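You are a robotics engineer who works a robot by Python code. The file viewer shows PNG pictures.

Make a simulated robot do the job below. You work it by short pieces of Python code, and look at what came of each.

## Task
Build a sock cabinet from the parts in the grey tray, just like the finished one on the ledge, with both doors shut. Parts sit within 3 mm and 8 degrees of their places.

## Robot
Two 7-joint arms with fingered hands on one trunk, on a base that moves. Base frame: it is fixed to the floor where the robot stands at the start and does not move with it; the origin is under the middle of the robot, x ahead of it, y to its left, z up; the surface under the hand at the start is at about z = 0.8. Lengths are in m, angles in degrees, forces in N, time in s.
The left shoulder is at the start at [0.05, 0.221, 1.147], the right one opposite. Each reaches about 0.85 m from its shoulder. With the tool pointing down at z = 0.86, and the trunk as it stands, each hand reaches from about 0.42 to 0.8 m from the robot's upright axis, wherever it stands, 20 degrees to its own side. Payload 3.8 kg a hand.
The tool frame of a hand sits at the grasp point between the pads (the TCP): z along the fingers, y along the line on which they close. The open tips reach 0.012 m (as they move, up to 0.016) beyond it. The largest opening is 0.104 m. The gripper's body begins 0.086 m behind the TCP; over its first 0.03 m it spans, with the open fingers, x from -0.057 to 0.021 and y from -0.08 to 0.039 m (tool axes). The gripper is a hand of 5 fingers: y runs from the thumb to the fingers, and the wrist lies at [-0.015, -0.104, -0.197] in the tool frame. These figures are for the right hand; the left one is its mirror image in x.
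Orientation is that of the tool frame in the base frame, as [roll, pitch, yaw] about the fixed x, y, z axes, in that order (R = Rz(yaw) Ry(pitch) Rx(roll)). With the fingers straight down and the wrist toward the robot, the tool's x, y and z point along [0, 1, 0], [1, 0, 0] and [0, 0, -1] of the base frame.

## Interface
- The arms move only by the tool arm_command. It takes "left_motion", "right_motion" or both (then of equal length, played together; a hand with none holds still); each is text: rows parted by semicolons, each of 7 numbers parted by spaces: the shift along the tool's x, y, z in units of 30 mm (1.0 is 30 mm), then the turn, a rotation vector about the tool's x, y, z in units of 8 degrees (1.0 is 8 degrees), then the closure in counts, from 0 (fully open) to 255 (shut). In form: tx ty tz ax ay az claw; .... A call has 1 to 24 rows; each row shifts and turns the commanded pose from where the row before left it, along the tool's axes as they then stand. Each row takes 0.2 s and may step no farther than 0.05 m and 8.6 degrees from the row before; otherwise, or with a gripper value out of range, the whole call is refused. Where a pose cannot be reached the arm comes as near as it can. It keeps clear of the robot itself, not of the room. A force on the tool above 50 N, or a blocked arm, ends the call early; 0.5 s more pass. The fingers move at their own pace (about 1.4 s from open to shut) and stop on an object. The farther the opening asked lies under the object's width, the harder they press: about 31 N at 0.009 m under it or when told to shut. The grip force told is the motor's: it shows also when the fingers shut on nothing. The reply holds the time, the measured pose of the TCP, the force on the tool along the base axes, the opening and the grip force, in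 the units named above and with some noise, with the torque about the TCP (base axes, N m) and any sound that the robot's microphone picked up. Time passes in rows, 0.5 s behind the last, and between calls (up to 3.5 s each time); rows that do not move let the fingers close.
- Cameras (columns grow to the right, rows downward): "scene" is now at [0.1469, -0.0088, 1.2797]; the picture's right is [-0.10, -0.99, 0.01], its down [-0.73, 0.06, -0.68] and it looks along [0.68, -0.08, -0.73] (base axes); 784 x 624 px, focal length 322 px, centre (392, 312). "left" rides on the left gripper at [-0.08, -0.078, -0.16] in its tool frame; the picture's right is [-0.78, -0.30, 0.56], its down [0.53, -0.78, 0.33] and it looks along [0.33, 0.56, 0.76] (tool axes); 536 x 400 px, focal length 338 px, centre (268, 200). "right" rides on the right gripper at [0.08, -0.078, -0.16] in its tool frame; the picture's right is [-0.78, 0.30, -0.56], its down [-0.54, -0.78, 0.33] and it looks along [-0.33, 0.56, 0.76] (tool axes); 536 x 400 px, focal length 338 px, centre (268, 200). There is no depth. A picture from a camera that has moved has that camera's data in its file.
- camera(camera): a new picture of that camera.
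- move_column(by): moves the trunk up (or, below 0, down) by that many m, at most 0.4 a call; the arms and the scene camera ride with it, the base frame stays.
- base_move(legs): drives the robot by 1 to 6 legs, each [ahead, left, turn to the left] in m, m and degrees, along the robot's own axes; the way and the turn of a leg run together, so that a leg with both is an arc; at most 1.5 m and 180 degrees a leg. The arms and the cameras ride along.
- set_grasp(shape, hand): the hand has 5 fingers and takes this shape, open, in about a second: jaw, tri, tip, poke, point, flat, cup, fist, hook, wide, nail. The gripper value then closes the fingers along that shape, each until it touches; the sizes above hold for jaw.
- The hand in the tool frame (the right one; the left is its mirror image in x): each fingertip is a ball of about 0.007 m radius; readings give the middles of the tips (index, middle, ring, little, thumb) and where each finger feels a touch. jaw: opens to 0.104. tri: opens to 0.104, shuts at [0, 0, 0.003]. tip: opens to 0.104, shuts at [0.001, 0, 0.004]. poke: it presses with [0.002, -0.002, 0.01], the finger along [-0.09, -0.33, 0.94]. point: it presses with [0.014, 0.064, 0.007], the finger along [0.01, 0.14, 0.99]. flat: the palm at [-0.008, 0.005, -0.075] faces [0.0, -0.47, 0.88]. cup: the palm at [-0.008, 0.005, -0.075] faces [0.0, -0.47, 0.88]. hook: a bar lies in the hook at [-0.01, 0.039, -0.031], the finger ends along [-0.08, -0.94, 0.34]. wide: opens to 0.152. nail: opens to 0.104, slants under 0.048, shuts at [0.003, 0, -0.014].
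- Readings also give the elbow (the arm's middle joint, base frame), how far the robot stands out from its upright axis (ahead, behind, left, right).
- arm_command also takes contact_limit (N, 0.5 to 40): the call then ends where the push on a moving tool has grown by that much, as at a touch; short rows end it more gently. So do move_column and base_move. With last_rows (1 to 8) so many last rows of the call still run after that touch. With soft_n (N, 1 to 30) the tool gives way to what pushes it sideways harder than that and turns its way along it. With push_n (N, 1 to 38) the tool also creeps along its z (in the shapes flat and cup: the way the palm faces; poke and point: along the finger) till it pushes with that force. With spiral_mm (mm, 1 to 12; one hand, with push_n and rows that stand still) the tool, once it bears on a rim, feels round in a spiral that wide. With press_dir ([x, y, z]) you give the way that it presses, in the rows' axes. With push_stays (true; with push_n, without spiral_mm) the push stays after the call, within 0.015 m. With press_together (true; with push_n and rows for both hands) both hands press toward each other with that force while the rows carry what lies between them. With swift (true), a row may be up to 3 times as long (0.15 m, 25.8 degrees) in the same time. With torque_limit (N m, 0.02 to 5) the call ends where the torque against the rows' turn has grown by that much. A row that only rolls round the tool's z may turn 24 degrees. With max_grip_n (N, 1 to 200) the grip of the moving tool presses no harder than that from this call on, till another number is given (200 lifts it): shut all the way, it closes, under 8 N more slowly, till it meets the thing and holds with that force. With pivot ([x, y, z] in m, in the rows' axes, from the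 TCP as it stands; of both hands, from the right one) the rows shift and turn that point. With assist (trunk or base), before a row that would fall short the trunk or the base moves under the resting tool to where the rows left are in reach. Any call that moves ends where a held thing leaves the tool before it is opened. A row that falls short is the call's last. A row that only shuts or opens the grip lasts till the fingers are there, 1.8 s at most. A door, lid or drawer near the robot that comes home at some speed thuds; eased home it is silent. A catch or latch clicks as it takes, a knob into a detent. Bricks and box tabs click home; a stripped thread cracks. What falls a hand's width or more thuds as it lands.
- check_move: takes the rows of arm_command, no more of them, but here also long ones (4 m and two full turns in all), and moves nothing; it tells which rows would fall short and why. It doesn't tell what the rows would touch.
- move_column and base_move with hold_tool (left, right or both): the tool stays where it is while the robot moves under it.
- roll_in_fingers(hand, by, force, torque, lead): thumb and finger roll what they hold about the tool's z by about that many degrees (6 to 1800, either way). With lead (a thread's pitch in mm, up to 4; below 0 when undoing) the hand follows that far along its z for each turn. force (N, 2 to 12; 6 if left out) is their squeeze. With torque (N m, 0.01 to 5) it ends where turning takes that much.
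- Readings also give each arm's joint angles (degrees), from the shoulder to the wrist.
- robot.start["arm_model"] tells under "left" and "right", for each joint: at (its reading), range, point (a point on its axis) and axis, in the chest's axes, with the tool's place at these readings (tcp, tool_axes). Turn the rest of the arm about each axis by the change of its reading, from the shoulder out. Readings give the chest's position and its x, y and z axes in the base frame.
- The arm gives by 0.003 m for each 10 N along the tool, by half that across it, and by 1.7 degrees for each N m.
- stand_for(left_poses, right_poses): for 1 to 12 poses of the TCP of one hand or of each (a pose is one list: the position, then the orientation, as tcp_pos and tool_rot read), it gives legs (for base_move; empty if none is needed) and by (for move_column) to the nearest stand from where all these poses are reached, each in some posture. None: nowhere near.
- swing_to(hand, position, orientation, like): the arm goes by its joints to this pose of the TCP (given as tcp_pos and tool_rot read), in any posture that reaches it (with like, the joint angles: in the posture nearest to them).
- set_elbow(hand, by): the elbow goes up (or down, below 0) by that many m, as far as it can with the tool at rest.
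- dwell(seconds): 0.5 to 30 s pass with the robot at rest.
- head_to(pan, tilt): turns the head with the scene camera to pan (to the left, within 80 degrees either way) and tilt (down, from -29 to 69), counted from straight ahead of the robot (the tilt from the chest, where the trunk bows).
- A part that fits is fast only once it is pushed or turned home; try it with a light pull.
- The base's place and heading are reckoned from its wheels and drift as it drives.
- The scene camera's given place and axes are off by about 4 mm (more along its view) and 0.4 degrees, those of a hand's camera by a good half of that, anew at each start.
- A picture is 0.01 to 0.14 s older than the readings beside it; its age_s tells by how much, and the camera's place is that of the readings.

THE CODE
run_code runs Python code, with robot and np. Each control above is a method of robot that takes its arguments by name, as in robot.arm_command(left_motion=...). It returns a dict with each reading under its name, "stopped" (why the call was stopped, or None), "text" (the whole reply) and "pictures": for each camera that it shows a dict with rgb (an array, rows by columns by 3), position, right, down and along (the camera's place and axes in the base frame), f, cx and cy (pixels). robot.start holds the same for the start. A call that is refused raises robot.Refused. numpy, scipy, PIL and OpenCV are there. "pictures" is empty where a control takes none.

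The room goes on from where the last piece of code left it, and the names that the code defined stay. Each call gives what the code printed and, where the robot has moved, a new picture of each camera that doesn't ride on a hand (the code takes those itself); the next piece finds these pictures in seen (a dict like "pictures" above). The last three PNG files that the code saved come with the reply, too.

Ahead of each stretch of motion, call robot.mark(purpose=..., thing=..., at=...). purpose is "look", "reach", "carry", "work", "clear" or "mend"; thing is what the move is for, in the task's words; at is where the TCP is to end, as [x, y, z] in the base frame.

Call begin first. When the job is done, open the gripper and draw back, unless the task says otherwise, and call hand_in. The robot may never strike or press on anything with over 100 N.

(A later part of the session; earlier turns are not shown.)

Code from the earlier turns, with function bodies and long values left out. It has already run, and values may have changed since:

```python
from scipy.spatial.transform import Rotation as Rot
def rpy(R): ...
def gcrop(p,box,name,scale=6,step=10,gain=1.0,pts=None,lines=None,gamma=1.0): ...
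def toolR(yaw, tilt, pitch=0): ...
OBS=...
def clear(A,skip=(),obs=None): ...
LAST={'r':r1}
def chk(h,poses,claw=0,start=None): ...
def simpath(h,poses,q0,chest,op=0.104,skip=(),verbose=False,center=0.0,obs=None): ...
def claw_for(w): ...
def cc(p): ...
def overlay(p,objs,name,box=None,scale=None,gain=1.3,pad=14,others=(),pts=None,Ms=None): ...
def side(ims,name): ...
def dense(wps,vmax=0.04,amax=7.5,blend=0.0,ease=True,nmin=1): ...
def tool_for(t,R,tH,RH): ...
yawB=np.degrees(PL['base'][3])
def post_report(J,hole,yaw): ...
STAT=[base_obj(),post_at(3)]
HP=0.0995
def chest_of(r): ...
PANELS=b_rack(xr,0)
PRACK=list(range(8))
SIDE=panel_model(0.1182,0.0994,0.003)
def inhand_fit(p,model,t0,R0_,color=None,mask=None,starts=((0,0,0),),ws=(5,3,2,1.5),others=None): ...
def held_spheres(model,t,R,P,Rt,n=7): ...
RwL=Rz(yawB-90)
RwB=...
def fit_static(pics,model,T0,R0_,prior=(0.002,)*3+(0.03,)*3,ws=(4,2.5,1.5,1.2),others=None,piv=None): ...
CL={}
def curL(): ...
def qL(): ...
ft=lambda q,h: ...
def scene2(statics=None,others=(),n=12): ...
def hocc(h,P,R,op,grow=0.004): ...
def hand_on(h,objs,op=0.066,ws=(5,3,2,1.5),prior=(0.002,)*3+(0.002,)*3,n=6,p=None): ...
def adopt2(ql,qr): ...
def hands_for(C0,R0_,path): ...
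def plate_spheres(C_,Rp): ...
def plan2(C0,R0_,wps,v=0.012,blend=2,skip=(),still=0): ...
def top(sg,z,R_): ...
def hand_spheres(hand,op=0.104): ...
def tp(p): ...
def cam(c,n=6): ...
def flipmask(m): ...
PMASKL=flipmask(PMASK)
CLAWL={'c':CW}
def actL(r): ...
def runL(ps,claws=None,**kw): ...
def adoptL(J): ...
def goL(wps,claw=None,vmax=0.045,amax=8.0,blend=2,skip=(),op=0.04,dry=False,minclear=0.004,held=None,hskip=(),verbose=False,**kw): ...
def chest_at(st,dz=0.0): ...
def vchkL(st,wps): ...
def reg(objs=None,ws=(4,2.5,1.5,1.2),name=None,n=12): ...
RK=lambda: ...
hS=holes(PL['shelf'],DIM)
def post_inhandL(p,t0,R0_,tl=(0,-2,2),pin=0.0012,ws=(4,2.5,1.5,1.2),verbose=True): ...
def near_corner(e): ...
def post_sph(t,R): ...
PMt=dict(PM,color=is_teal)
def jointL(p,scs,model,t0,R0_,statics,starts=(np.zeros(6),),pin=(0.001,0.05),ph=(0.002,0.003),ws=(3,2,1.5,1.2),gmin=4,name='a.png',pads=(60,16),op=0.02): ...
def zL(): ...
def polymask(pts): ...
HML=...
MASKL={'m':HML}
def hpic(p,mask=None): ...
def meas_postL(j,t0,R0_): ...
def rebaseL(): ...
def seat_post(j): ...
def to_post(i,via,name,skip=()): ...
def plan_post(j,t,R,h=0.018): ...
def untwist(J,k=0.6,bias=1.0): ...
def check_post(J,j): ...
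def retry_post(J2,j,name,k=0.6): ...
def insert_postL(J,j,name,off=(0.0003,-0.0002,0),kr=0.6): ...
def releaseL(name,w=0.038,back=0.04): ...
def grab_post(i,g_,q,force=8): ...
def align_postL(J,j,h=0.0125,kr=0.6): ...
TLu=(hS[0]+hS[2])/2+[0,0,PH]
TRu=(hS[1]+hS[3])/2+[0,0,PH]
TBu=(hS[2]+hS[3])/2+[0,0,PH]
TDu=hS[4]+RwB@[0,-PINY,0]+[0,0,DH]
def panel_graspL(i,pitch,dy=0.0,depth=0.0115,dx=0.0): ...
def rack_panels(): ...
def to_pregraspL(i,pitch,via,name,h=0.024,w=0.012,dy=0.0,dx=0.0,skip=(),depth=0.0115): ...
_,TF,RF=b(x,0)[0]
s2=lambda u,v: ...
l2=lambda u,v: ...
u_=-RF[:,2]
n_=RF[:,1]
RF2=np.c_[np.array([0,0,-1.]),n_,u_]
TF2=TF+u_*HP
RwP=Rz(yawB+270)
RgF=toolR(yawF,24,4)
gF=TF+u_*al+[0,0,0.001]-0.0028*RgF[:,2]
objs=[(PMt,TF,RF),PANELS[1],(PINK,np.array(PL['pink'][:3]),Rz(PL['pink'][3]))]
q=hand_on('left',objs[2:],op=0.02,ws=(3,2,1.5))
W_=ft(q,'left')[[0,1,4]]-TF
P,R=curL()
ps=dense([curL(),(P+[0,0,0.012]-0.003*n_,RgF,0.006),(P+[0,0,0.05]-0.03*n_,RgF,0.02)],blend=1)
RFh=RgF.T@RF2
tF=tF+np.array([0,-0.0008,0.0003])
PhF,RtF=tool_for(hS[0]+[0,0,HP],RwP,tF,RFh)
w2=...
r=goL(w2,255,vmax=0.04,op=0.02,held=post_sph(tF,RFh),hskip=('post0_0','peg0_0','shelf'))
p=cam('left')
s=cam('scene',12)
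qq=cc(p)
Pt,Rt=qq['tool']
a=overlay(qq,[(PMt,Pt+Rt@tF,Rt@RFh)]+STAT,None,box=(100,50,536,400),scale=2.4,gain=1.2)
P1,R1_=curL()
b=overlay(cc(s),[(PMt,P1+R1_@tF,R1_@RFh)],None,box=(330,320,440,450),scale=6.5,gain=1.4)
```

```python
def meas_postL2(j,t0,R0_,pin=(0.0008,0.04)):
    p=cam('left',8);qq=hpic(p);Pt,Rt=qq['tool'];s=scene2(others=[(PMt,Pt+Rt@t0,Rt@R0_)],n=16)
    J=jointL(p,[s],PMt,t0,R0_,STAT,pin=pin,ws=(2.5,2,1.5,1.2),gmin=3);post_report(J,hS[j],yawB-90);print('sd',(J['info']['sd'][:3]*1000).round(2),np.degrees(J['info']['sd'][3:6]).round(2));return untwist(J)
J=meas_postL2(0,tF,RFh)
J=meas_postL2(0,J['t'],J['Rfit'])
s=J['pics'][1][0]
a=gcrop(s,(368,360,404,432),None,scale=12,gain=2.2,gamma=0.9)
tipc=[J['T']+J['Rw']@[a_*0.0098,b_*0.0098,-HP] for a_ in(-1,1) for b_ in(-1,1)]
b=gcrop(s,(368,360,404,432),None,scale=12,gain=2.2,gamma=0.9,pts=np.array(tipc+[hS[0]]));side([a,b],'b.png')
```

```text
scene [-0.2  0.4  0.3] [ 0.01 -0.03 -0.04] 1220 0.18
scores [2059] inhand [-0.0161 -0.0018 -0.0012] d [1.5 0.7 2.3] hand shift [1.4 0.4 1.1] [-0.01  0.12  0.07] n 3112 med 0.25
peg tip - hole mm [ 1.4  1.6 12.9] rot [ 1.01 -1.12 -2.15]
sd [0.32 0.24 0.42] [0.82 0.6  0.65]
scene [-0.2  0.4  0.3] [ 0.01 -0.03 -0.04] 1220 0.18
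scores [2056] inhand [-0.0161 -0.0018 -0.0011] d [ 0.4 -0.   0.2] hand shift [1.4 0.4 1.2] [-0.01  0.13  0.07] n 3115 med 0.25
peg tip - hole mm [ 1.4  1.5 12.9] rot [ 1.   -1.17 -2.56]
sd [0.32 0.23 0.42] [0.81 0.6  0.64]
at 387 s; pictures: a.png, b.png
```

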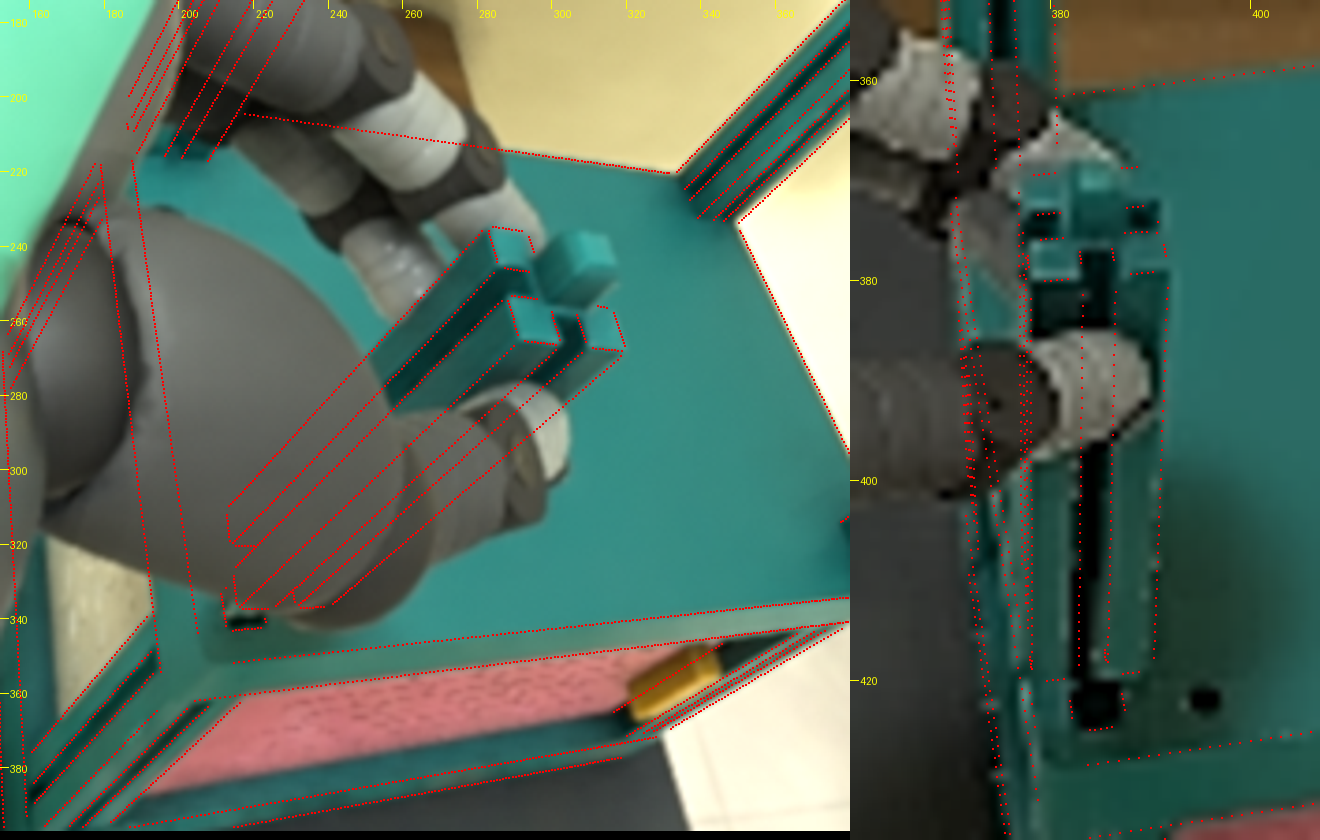

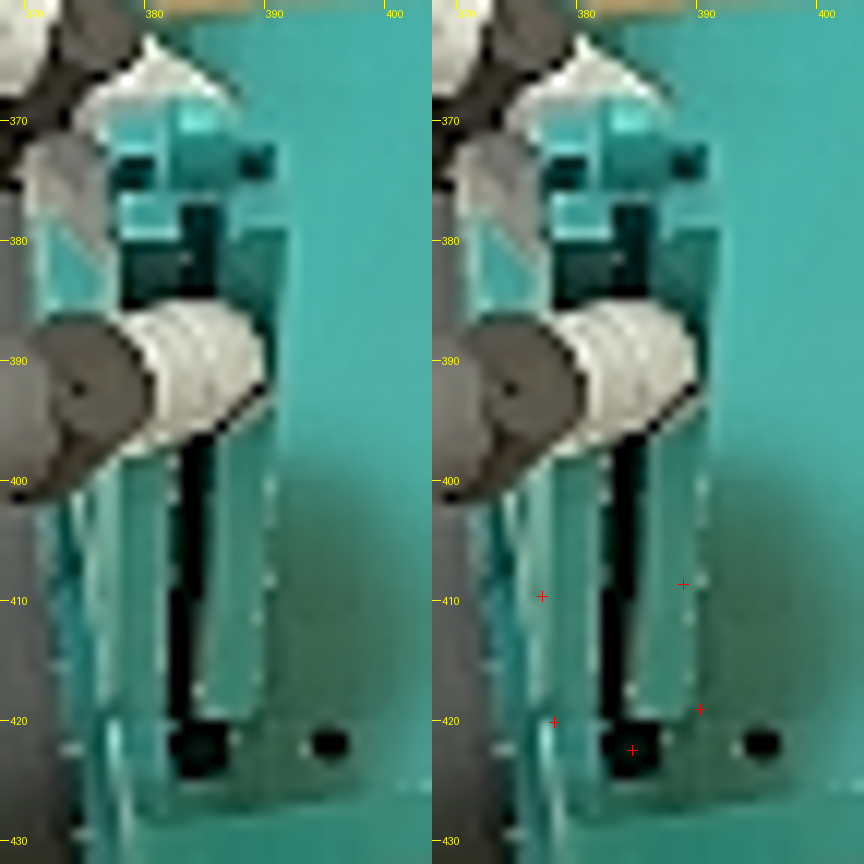

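```python
meas_postL_old=meas_postL;meas_postL=meas_postL2
J=align_postL(J,0,h=0.0125,kr=0.7)
s=J['pics'][1][0]
a=gcrop(s,(368,365,404,437),None,scale=12,gain=2.2,gamma=0.9)
tipc=[J['T']+J['Rw']@[a_*0.0098,b_*0.0098,-HP] for a_ in(-1,1) for b_ in(-1,1)]
b=gcrop(s,(368,365,404,437),None,scale=12,gain=2.2,gamma=0.9,pts=np.array(tipc+[hS[0]]));side([a,b],'b.png')
```

```text
t 388.1 stop None | left [0.4464, -0.299, 1.0466] [178.9, 66.5, 98.9] F [-0.2, 0.6, -0.2] w 0.0142 g 6.2 q [23.4, 48.2, -53.1, 129.1, 6.3, -33.7, 116.5]
    left_touch: [[-0.0098, 0.0075, 0.0051], [0.0086, 0.0089, 0.0032], -, -, [-0.0001, -0.0109, 0.0027]]
scene [-0.2  0.3  0.3] [ 0.01 -0.03 -0.04] 1259 0.19
scores [2139] inhand [-0.0161 -0.0019 -0.0012] d [ 0.4  0.9 -0.4] hand shift [0.9 0.5 0.6] [-0.05  0.15  0.15] n 3311 med 0.25
peg tip - hole mm [-0.6  1.9  4.5] rot [ 1.11  0.33 -1.03]
sd [0.32 0.24 0.42] [0.86 0.65 0.67]
at 388 s; pictures: scene, a.png, b.png
```

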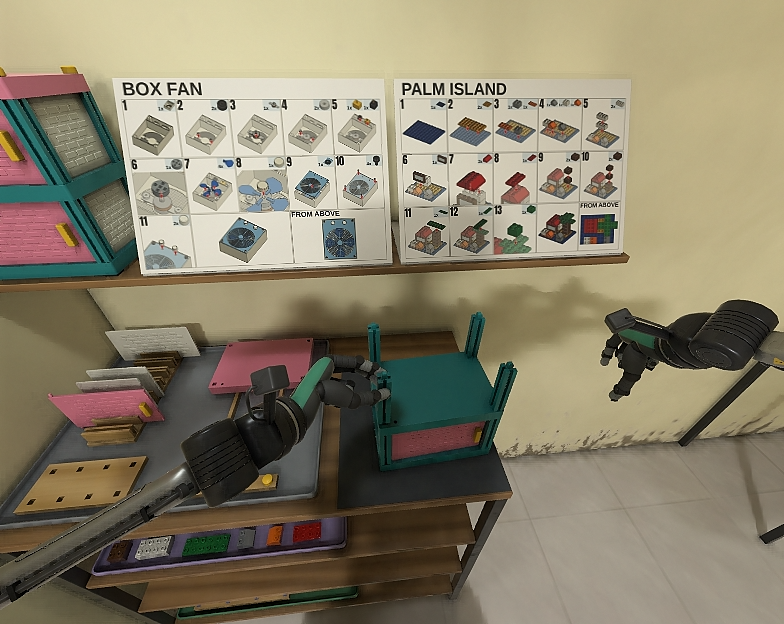

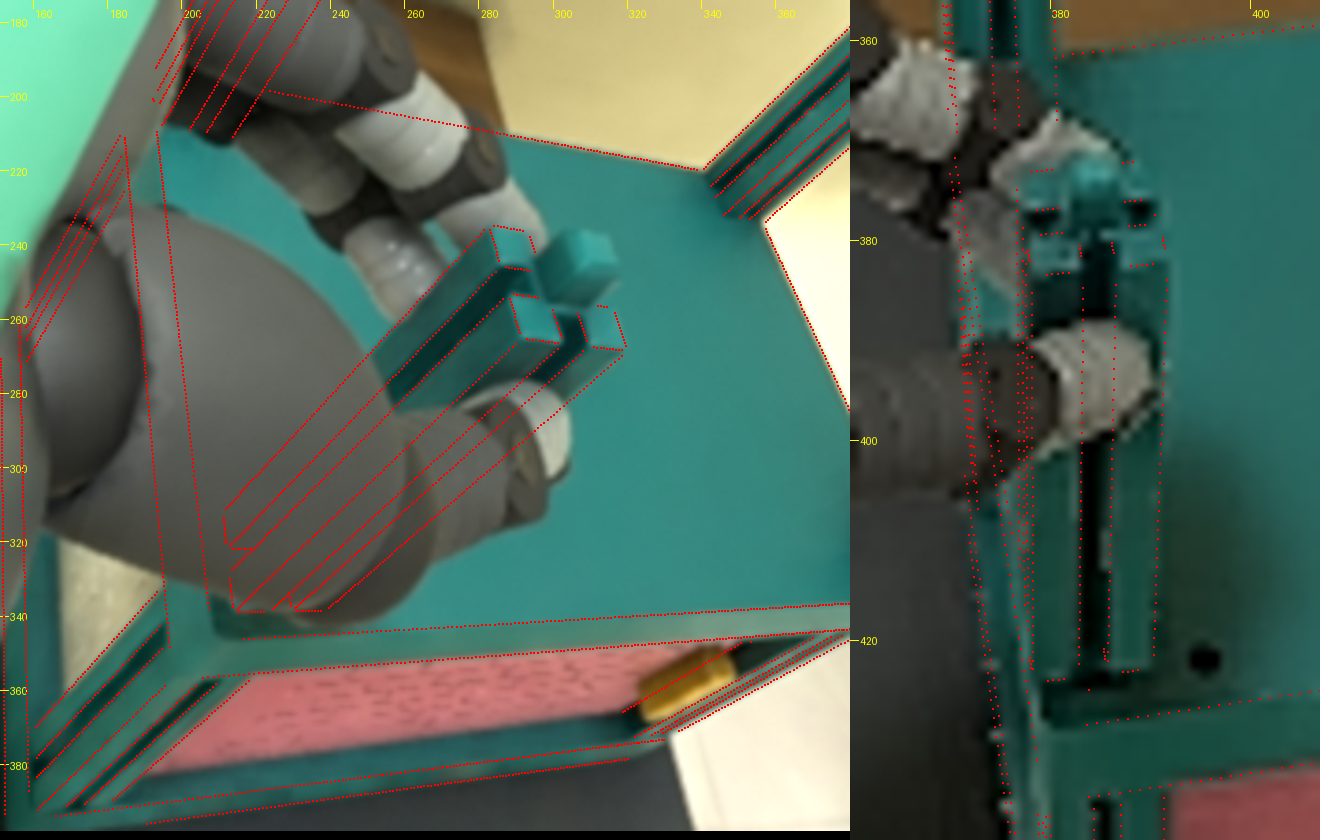

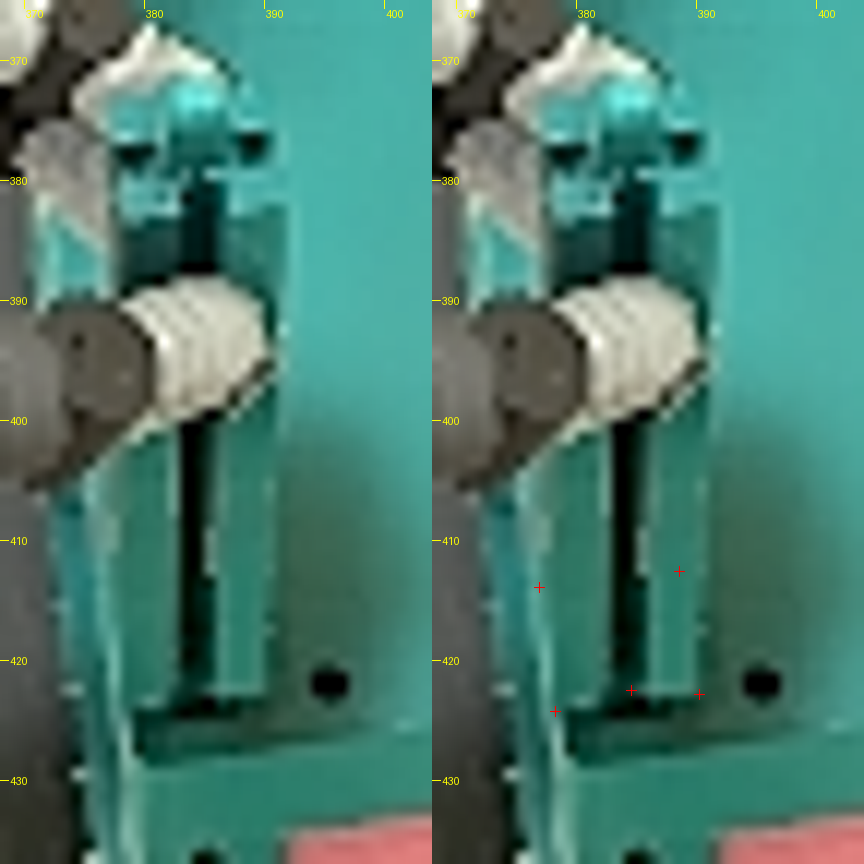

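```python
left=insert_postL(J,0,"front left post of the upper storey",off=(0.0,0.0,0))
J2=meas_postL2(0,J['t'],J['Rfit'])
```

```text
t 389.8 stop stopped in row 5 (left hand): the force on the tool changed by as much as was asked; the commanded pose now lies on the row's line, as far along as the tool got | left [0.4465, -0.3005, 1.032] [177.9, 67.1, 98.6] F [-0.9, 0.5, -0.1] w 0.0156 g 7.0 q [20.2, 46.8, -52.3, 127.5, 2.8, -31.7, 116.9]
    left_touch: [[-0.0092, 0.0078, 0.0037], [0.0094, 0.0088, 0.0026], -, -, [-0.0007, -0.0107, 0.0028]]
above home mm -1.0
scene [-0.3  0.4  0.4] [ 0.01 -0.03 -0.04] 1299 0.19
scores [2231] inhand [-0.0179 -0.001  -0.0014] d [ 1.2  0.6 -0.7] hand shift [1.  1.2 0.9] [-0.01  0.14  0.11] n 3518 med 0.26
peg tip - hole mm [-1.1  0.8 -7.5] rot [ 0.97  1.14 -1.36]
sd [0.34 0.25 0.45] [0.84 0.67 0.67]
at 390 s; pictures: scene, a.png
```

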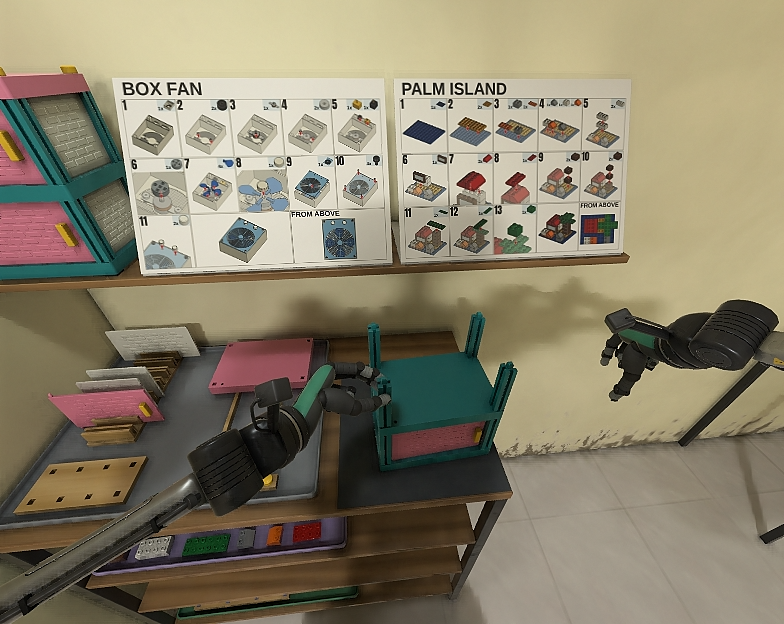

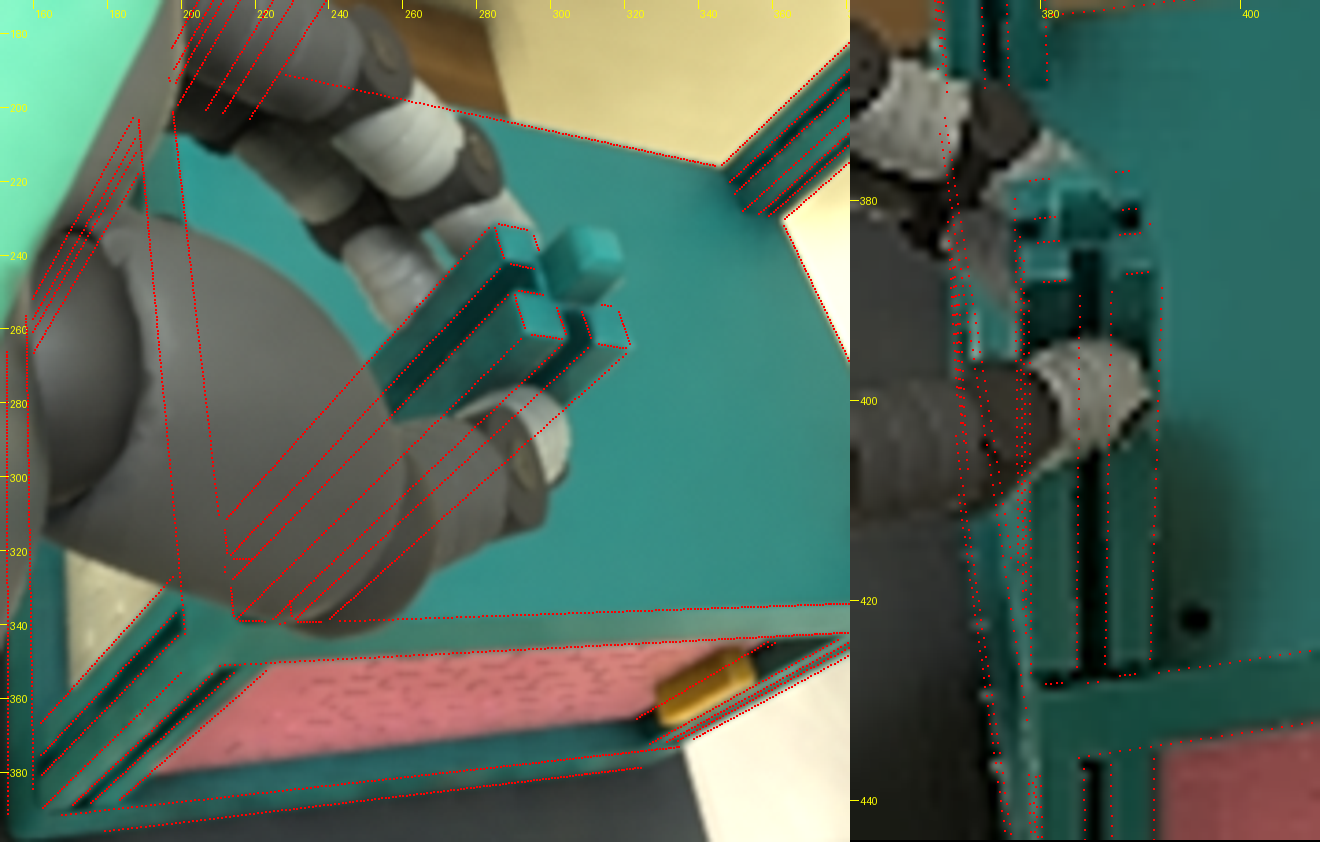

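```python
def goL2(wps,claw,keep=0.07,vmax=0.045,amax=8.0,blend=2,skip=(),op=0.04,dry=False,minclear=0.004,**kw):
    """as goL, but the present opening stays till the tool is 'keep' m from its start"""
    s=curL();ps=goL(wps,claw,vmax,amax,blend,skip,op,True,minclear)
    sim=simpath('left',ps,qL(),chest_of(LAST['r']),op=op,skip=skip)
    k=max(1,int(np.ceil(len(ps)/23)));ck=chk('left',ps[k-1::k]+([ps[-1]] if len(ps)%k else []),claw,start=s)
    far=np.maximum.accumulate([np.linalg.norm(p-s[0]) for p,_ in ps]);cl=[CLAWL['c'] if (i==0 or far[i-1]<keep) else claw for i in range(len(ps))]
    if dry: print(cl);return ps
    assert ck.startswith('every row') and min(list(sim[0].values())+[1])>=minclear,'path not run'
    n=int(np.ceil(len(ps)/24));m=int(np.ceil(len(ps)/n))
    for i in range(0,len(ps),m):
        r=runL(ps[i:i+m],cl[i:i+m],**kw)
        if r['stopped']: break
    return r
via=releaseL("front left post of the upper storey",w=0.040,back=0.05);print(LAST['r']['left_fingertips'])
p=cam('left',8);qq=hand_on('left',STAT,op=0.04,p=p);s=scene2(others=[(PMt,hS[0]+[0,0,HP],RwB)],n=12)
o=fit_static([qq,s],PMt,hS[0]+[0,0,HP],RwB,prior=(0.002,)*3+(0.03,)*3)
side([overlay(qq,[(PMt,o['T'],o['Rw'])],None,box=(160,180,380,400),scale=3.8,gain=1.3),overlay(s,[(PMt,o['T'],o['Rw'])],None,box=(360,360,410,440),scale=10,gain=1.8)],'a.png')
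```

```text
t 391.5 stop None | left [0.4466, -0.3003, 1.0322] [177.9, 67.1, 98.6] F [-0.3, -0.4, -0.1] w 0.0387 g 0.1 q [20.2, 46.8, -52.3, 127.5, 2.8, -31.7, 116.9]
    left_mean force: [0.0, -0.02, -0.11]
[[-0.0088, 0.0269, 0.004], [0.008, 0.0267, 0.0043], [0.0254, -0.0064, -0.0562], [0.0361, -0.0081, -0.0629], [-0.0003, -0.0279, 0.0031]]
left delta [-1.   0.1  0.6] [-0.03  0.13  0.24] 1518 0.3
scene [-0.3  0.5  0.4] [ 0.02 -0.03 -0.04] 1306 0.18
fit n 298 med 0.22 d [-0.3 -0.1  0.7] [-0.82 -0.36  0.06]
at 391 s; pictures: scene, a.png
```

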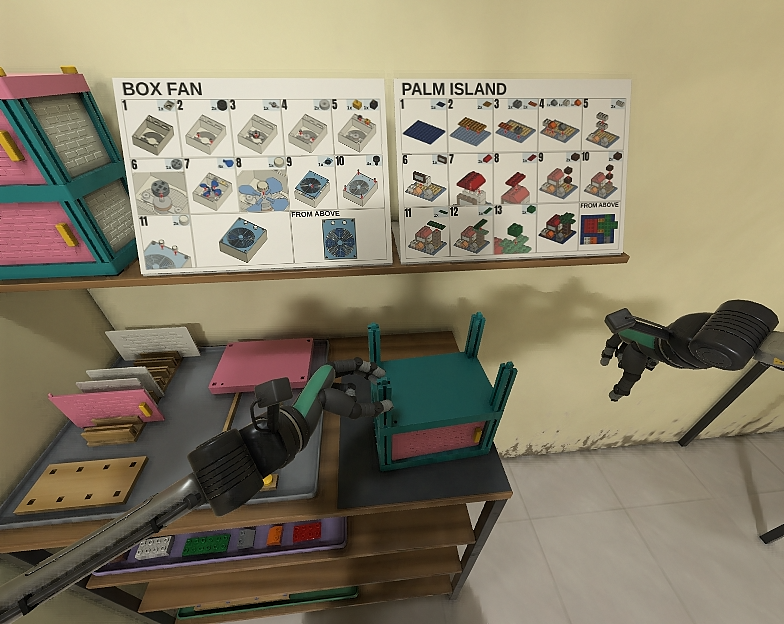

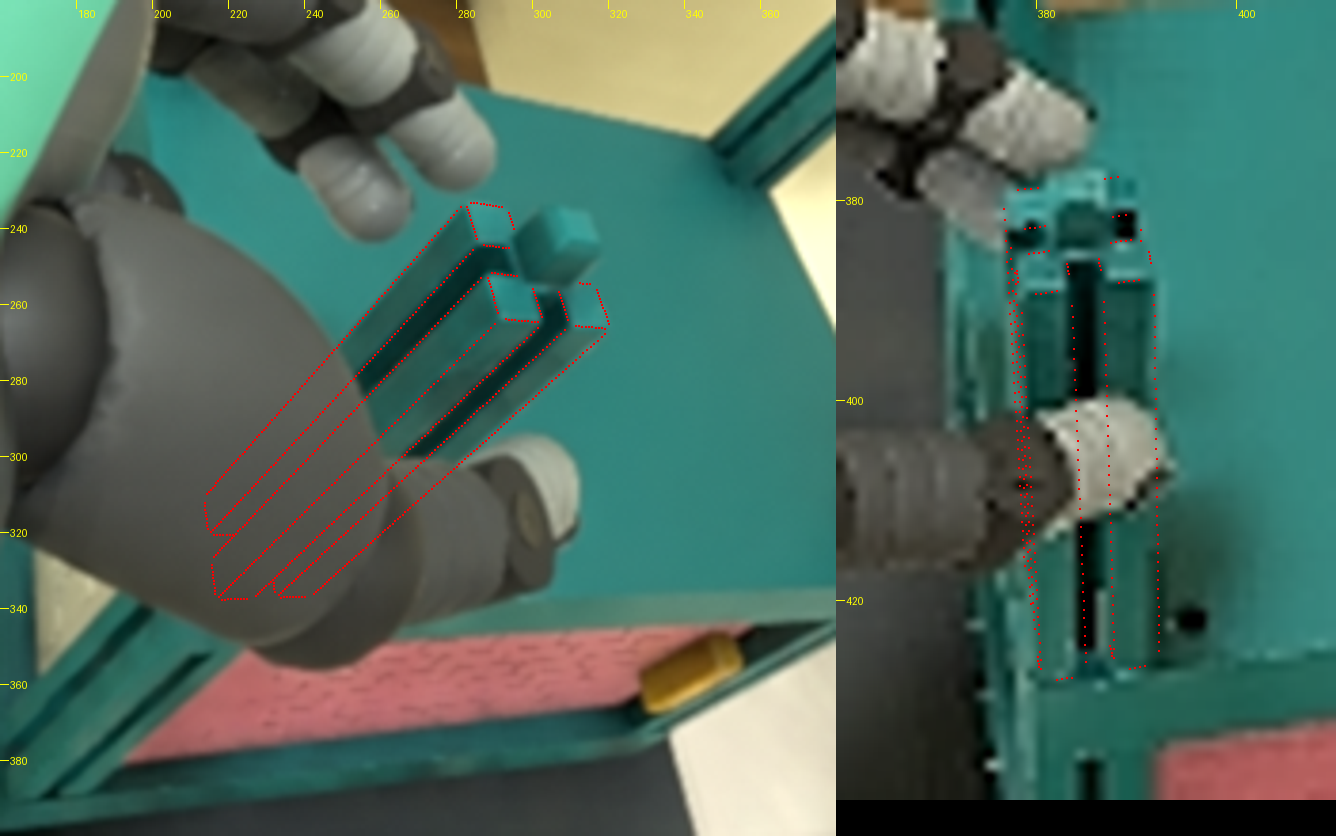

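```python
seat_post(0);MASKL['m']=PMASKL
CL['p'],CL['R']=qq['tool'][0].copy(),qq['tool'][1].copy();P,R=curL()
g,Rg=panel_graspL(3,5);print(g)
via=[(P-0.05*R[:,2]+[0,0,0.002],R,0.02),(np.array([0.47,-0.13,1.06]),toolR(6,-40,4)),(np.array([0.55,0.08,1.0]),toolR(2,-8,5)),(g+[-0.012,-0.03,0.048],Rg),(g+[0,0,0.028],Rg,0.02)]
ps=goL2(via,claw_for(0.012),dry=True,op=0.04,blend=1.5,skip=('side3',))
sim=simpath('left',ps,qL(),chest_of(LAST['r']),op=0.04,verbose=True)
print(TLu,TRu,TBu,TDu)
```

```text
[0.645  0.2424 0.9065]
rows 19 {'door2': 0.029, 'side2': 0.007, 'post0_1': 0.008, 'peg0_1': 0.014} ('err', np.float64(0.0), 'margin', 10, array([ 59.,  54., -57.,  46.,  85., -40., -18.])) held {} every row is in reach
[157, 157, 157, 157, 226, 226, 226, 226, 226, 226, 226, 226, 226, 226, 226, 226, 226, 226, 226]
[ 0.441 -0.299  1.037] [ 20.  48. -52. 129.   3. -32. 117.] 0.0 [0.128 0.145 1.082] {'post0_1': 0.008, 'peg0_1': 0.014}
[ 0.438 -0.284  1.044] [ 20.  52. -50. 131.   5. -31. 118.] 0.0 [0.122 0.159 1.095] {'post0_1': 0.011, 'peg0_1': 0.02}
[ 0.435 -0.266  1.052] [ 19.  56. -48. 133.   7. -29. 119.] 0.0 [0.116 0.174 1.112] {'post0_1': 0.025, 'peg0_1': 0.033}
[ 0.44  -0.238  1.056] [ 23.  63. -49. 134.  13. -29. 117.] 0.0 [0.117 0.194 1.144] {}
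[ 0.45  -0.202  1.058] [ 31.  70. -52. 134.  25. -31. 109.] 0.0 [0.118 0.211 1.183] {}
[ 0.46  -0.165  1.059] [ 39.  76. -55. 133.  36. -33.  99.] 0.0 [0.115 0.22  1.212] {}
[ 0.471 -0.128  1.057] [ 44.  79. -57. 131.  46. -35.  87.] 0.0 [0.11  0.225 1.229] {}
[ 0.485 -0.09   1.049] [ 46.  80. -58. 127.  53. -36.  76.] 0.0 [0.106 0.227 1.237] {}
[ 0.5   -0.051  1.038] [ 48.  81. -58. 123.  58. -38.  66.] 0.0 [0.105 0.228 1.241] {}
[ 0.515 -0.013  1.026] [ 49.  81. -59. 117.  61. -39.  57.] 0.0 [0.106 0.227 1.241] {}
[0.529 0.026 1.015] [ 50.  80. -59. 112.  62. -41.  49.] 0.0 [0.11  0.226 1.238] {}
[0.544 0.064 1.004] [ 51.  78. -60. 106.  63. -42.  41.] 0.0 [0.117 0.224 1.234] {}
[0.563 0.101 0.993] [ 51.  76. -60.  98.  65. -42.  32.] 0.0 [0.127 0.22  1.227] {}
[0.585 0.136 0.981] [ 53.  72. -60.  89.  69. -41.  22.] 0.0 [0.142 0.213 1.218] {'ledge': 0.039}
[0.607 0.17  0.969] [ 54.  68. -60.  78.  73. -40.  11.] 0.0 [0.16  0.203 1.208] {'ledge': 0.038}
[0.627 0.203 0.957] [ 56.  62. -60.  66.  77. -40.  -0.] 0.0 [0.182 0.19  1.198] {'ledge': 0.039, 'door2': 0.033, 'side2': 0.031, 'side3': 0.034}
[0.638 0.224 0.947] [ 57.  58. -59.  56.  81. -40.  -9.] 0.0 [0.198 0.178 1.192] {'door2': 0.03, 'side2': 0.019, 'side3': 0.028}
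[0.643 0.237 0.938] [ 58.  55. -58.  49.  84. -39. -16.] 0.0 [0.209 0.168 1.187] {'door2': 0.029, 'side2': 0.01, 'side3': 0.024}
[0.645 0.242 0.934] [ 59.  54. -57.  46.  85. -40. -18.] 0.0 [0.214 0.164 1.186] {'door2': 0.029, 'side2': 0.007, 'side3': 0.021}
[ 0.5049 -0.3051  1.05  ] [ 0.5187 -0.5021  1.05  ] [ 0.5755 -0.3991  1.05  ] [ 0.4463 -0.4086  1.0492]
at 391 s; pictures: scene
```

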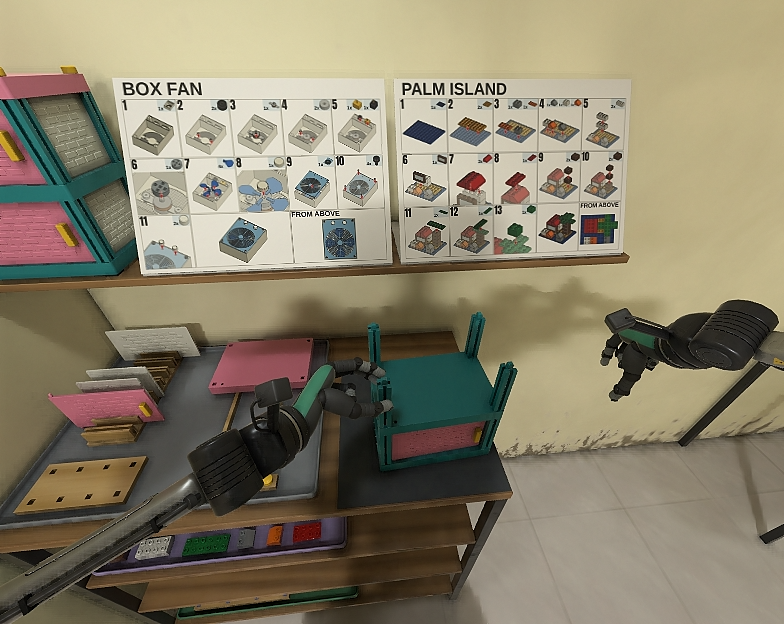

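```python
robot.mark(purpose="reach",thing="right side panel of the upper storey, in the grey tray",at=[float(v) for v in g])
r=goL2(via,claw_for(0.012),op=0.04,blend=1.5,skip=('side3',))
def locL(g,Rg,objs=None):
    objs=objs or rack_panels()
    q=hand_on('left',objs,op=0.012,ws=(6,4,2,1.5));print('pre',((q['tool'][0]-g)*1000).round(1),np.degrees(Rot.from_matrix(Rg.T@q['tool'][1]).as_rotvec()).round(2),[LAST['r']['left_fingertips'][j] for j in(0,1,4)])
    overlay(q,objs,'a.png',box=(0,0,536,400),scale=2.2,gain=1,pts=ft(q,'left'));return q
q=locL(g,Rg)
```

```text
rows 19 {'door2': 0.029, 'side2': 0.007, 'post0_1': 0.008, 'peg0_1': 0.014} ('err', np.float64(0.0), 'margin', 10, array([ 59.,  54., -57.,  46.,  85., -40., -18.])) held {} every row is in reach
t 395.8 stop None | left [0.6465, 0.2474, 0.9319] [175.0, 0.3, 90.1] F [0.5, -0.4, -1.0] w 0.0124 g 0.0 q [57.3, 51.8, -53.3, 44.3, 83.9, -40.8, -20.6]
left delta [-1.7 -0.2 -0. ] [ 0.07 -0.04  0.02] 822 0.31
pre [ 2.5 -2.2 26.9] [-0.03 -0.45  0.4 ] [[-0.0094, 0.012, 0.004], [0.0096, 0.0133, 0.0035], [0.0007, -0.0133, 0.0024]]
at 396 s; pictures: scene, a.png
```

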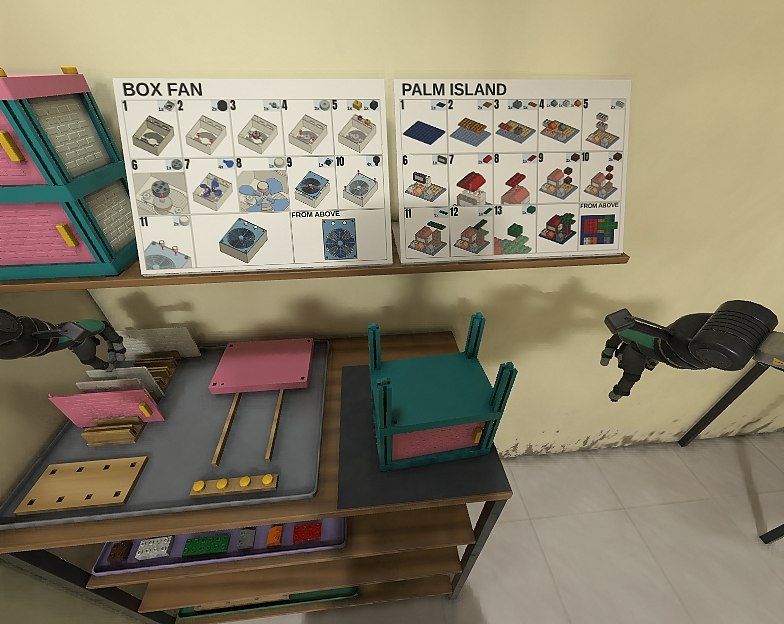

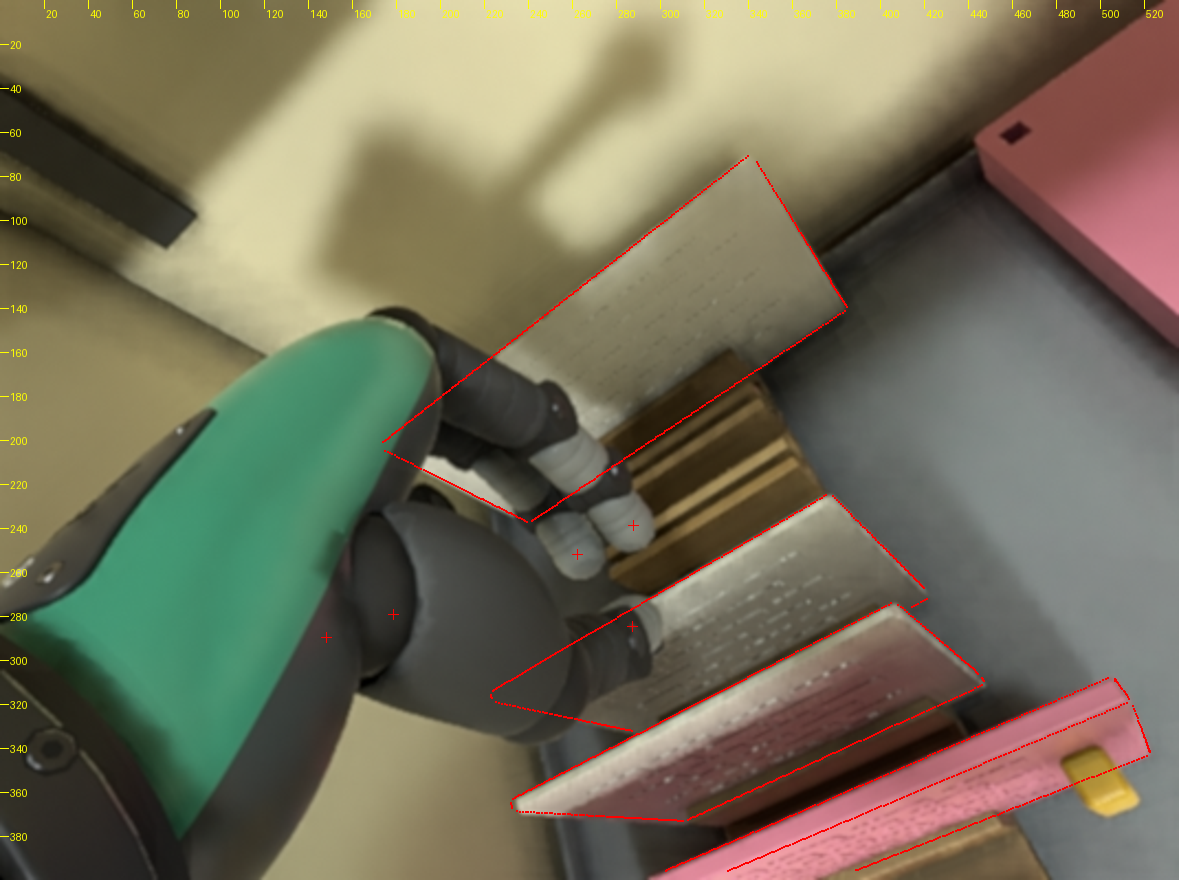

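```python
def pinchL(g,Rg,q,force=8):
    CL['p'],CL['R']=q['tool'][0].copy(),q['tool'][1].copy();h0=CL['p'][2]-g[2]
    r=runL(dense([curL(),(g+[0,0,h0-0.007],Rg,0.007),(g,Rg,0.005)],blend=0,ease=False),contact_limit=2.5)
    assert r['stopped'] is None
    r=runL([(g,Rg)]*3,255,max_grip_n=force);print([r['left_fingertips'][j] for j in(0,1,4)]);return r
S=hand_spheres('left',0.012);A=np.c_[g+S[:,:3]@Rg.T,S[:,3]];print({k:round(v,4) for k,v in clear(A).items() if v<0.03})
r=pinchL(g,Rg,q)
tP=Rg.T@(PANELS[3][1]-g);RP_=Rg.T@PANELS[3][2]
robot.mark(purpose="carry",thing="right side panel of the upper storey",at=[float(v) for v in TRu+[0,0,-0.008]])
r=runL(dense([curL(),(g+[0,0,0.012],Rg,0.006),(g+[0,0,0.036],Rg,0.012)],blend=1),255)
p=cam('left',8);tP,RP_,q_,ob=inhand_fit(p,SIDE,tP,RP_,starts=((0,0,0),(0,2,0),(0,-2,0)))
overlay(q_,ob,'a.png',box=(130,130,536,400),scale=2.8,gain=1.1)
```

```text
{'door2': 0.0279, 'side2': 0.0007, 'side3': 0.0035}
t 397.5 stop None | left [0.6447, 0.249, 0.9054] [174.8, -0.1, 90.6] F [0.4, 0.2, 0.8] w 0.0124 g 0.0 q [55.5, 49.4, -52.5, 40.5, 84.6, -38.0, -23.5]
t 399.0 stop None | left [0.6447, 0.249, 0.9054] [174.8, -0.1, 90.7] F [0.3, -0.4, 0.3] w 0.0007 g 8.2 q [55.5, 49.4, -52.5, 40.5, 84.6, -37.9, -23.5]
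    left_mean force: [-0.14, 0.15, 0.13] | left_touch: [[-0.0089, 0.002, 0.0034], [0.0087, 0.0021, 0.0036], -, -, [-0.0001, -0.0012, 0.0031]]
[[-0.0088, 0.0069, 0.0045], [0.0079, 0.0075, 0.004], [0.0004, -0.008, 0.0028]]
t 400.6 stop None | left [0.6436, 0.2508, 0.9411] [174.8, -0.1, 90.7] F [-0.4, -0.1, -0.2] w 0.0007 g 7.9 q [58.1, 54.0, -55.9, 47.2, 83.7, -40.4, -17.7]
    left_touch: [[-0.0093, 0.0022, 0.0041], [0.0086, 0.002, 0.0023], -, -, [-0.0001, -0.0026, 0.003]]
inhand [189, 189, 114] [-0.0002  0.0004 -0.0092] turn [0.6 0.7 0.2] 206 0.1
at 401 s; pictures: scene, a.png
```

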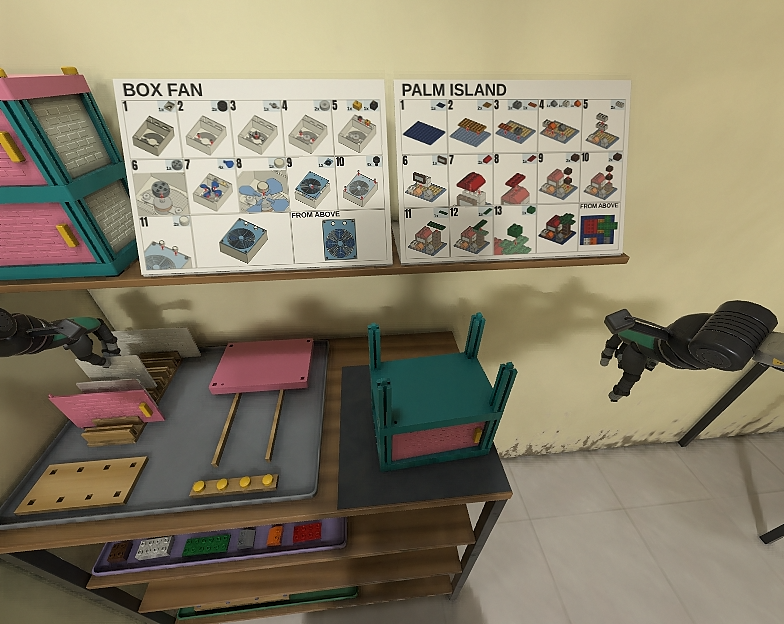

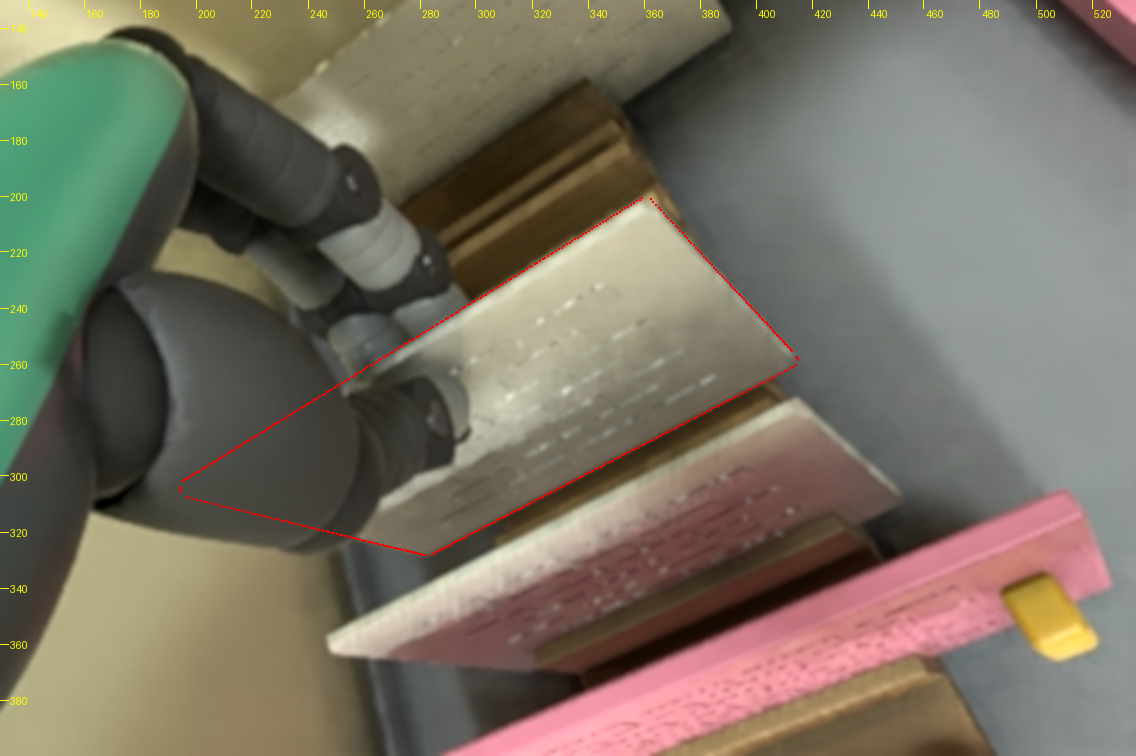

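```python
PRACK.remove(3);OBS.pop('side3')
Ph,Rt=tool_for(TRu,RwL,tP,RP_);print(Ph,rpy(Rt))
P,R=curL()
wp=[(P+[-0.004,-0.05,0.012],R,0.03),(np.array([0.61,0.07,0.975]),R),(np.array([0.53,-0.08,1.11]),toolR(-30,0,5)),(np.array([0.515,-0.25,1.18]),toolR(-60,0,5)),(Ph+[0,0.03,HP+0.03],Rt),(Ph+[0,0,HP+0.02],Rt,0.015)]
heldP=lambda P,Rt:held_spheres(SIDE,tP,RP_,P,Rt)
ps=goL(wp,255,op=0.003,dry=True,held=heldP)
simpath('left',ps+[(Ph,Rt)],qL(),chest_of(LAST['r']),op=0.003,verbose=True)
```

```text
[ 0.5189 -0.5026  1.0408] [175.0919   0.5779   3.8426]
rows 23 {'ledge': 0.005, 'poster': 0.024, 'side2': 0.026} ('err', np.float64(0.0), 'margin', 13, array([ 86., -10., -65.,  51.,  90., -70., -30.])) held {'post3_1': 0.02, 'peg3_1': 0.01, 'post1_1': 0.02, 'peg1_1': 0.01, 'side2': 0.007, 'wood': 0.009} every row is in reach
[0.644 0.235 0.944] [ 58.  55. -57.  50.  82. -40. -15.] 0.0 [0.209 0.169 1.189] {'ledge': 0.037, 'side2': 0.026}
[0.643 0.214 0.949] [ 57.  57. -58.  57.  78. -40.  -7.] 0.0 [0.201 0.176 1.191] {'ledge': 0.036, 'side2': 0.029}
[0.637 0.18  0.956] [ 57.  60. -60.  67.  72. -40.   5.] 0.0 [0.191 0.184 1.196] {'ledge': 0.035, 'side2': 0.033}
[0.628 0.14  0.963] [ 57.  62. -62.  77.  64. -42.  17.] 0.0 [0.183 0.19  1.199] {'ledge': 0.033}
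[0.617 0.098 0.971] [ 56.  63. -63.  85.  57. -45.  27.] 0.0 [0.179 0.192 1.201] {'ledge': 0.033}
[0.604 0.061 0.987] [ 57.  64. -63.  93.  55. -48.  31.] 0.0 [0.176 0.195 1.205] {'ledge': 0.022}
[0.588 0.029 1.012] [ 58.  66. -62.  99.  58. -51.  29.] 0.0 [0.172 0.199 1.212] {'ledge': 0.013, 'poster': 0.032}
[ 0.572 -0.001  1.039] [ 60.  67. -61. 104.  62. -53.  25.] 0.0 [0.17  0.202 1.219] {'ledge': 0.005, 'poster': 0.024}
[ 0.556 -0.032  1.067] [ 62.  67. -60. 109.  66. -56.  21.] 0.0 [0.172 0.203 1.225] {'ledge': 0.014, 'poster': 0.028}
[ 0.54  -0.063  1.093] [ 65.  66. -59. 112.  70. -59.  18.] 0.0 [0.178 0.2   1.23 ] {'ledge': 0.033, 'poster': 0.04}
[ 0.53  -0.098  1.116] [ 68.  62. -58. 113.  74. -63.  14.] 0.0 [0.194 0.192 1.23 ] {}
[ 0.525 -0.138  1.134] [ 70.  57. -58. 112.  77. -65.  11.] 0.0 [0.218 0.175 1.229] {}
[ 0.521 -0.179  1.151] [ 73.  50. -58. 109.  79. -68.   7.] 0.0 [0.244 0.154 1.23 ] {}
[ 0.518 -0.219  1.167] [ 76.  44. -59. 105.  82. -70.   2.] 0.0 [0.269 0.128 1.233] {}
[ 0.516 -0.261  1.177] [ 78.  36. -60. 101.  84. -72.  -1.] 0.0 [0.291 0.097 1.237] {}
[ 0.516 -0.305  1.178] [ 80.  29. -61.  95.  85. -72.  -5.] 0.0 [0.31  0.063 1.239] {}
[ 0.517 -0.349  1.176] [ 81.  21. -63.  88.  85. -71.  -9.] 0.0 [0.324 0.026 1.242] {}
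[ 0.517 -0.392  1.174] [ 82.  13. -64.  80.  87. -71. -15.] 0.0 [ 0.334 -0.015  1.246] {}
[ 0.518 -0.436  1.172] [ 84.   4. -64.  69.  89. -71. -21.] 0.0 [ 0.338 -0.059  1.253] {}
[ 0.519 -0.47   1.169] [ 85.  -3. -64.  60.  90. -71. -27.] 0.0 [ 0.335 -0.096  1.261] {}
[ 0.519 -0.489  1.165] [ 86.  -7. -65.  55.  90. -71. -29.] 0.0 [ 0.332 -0.117  1.264] {}
[ 0.519 -0.499  1.161] [ 86.  -9. -65.  52.  90. -70. -30.] 0.0 [ 0.33  -0.128  1.265] {}
[ 0.519 -0.503  1.16 ] [ 86. -10. -65.  51.  90. -70. -30.] 0.0 [ 0.329 -0.131  1.266] {}
[ 0.519 -0.503  1.041] [ 75.  -8. -70.  52.  86. -61. -35.] 0.0 [ 0.321 -0.125  1.206] {'post3_1': 0.025, 'peg3_1': 0.021, 'post1_1': 0.037}
at 401 s; pictures: scene
```

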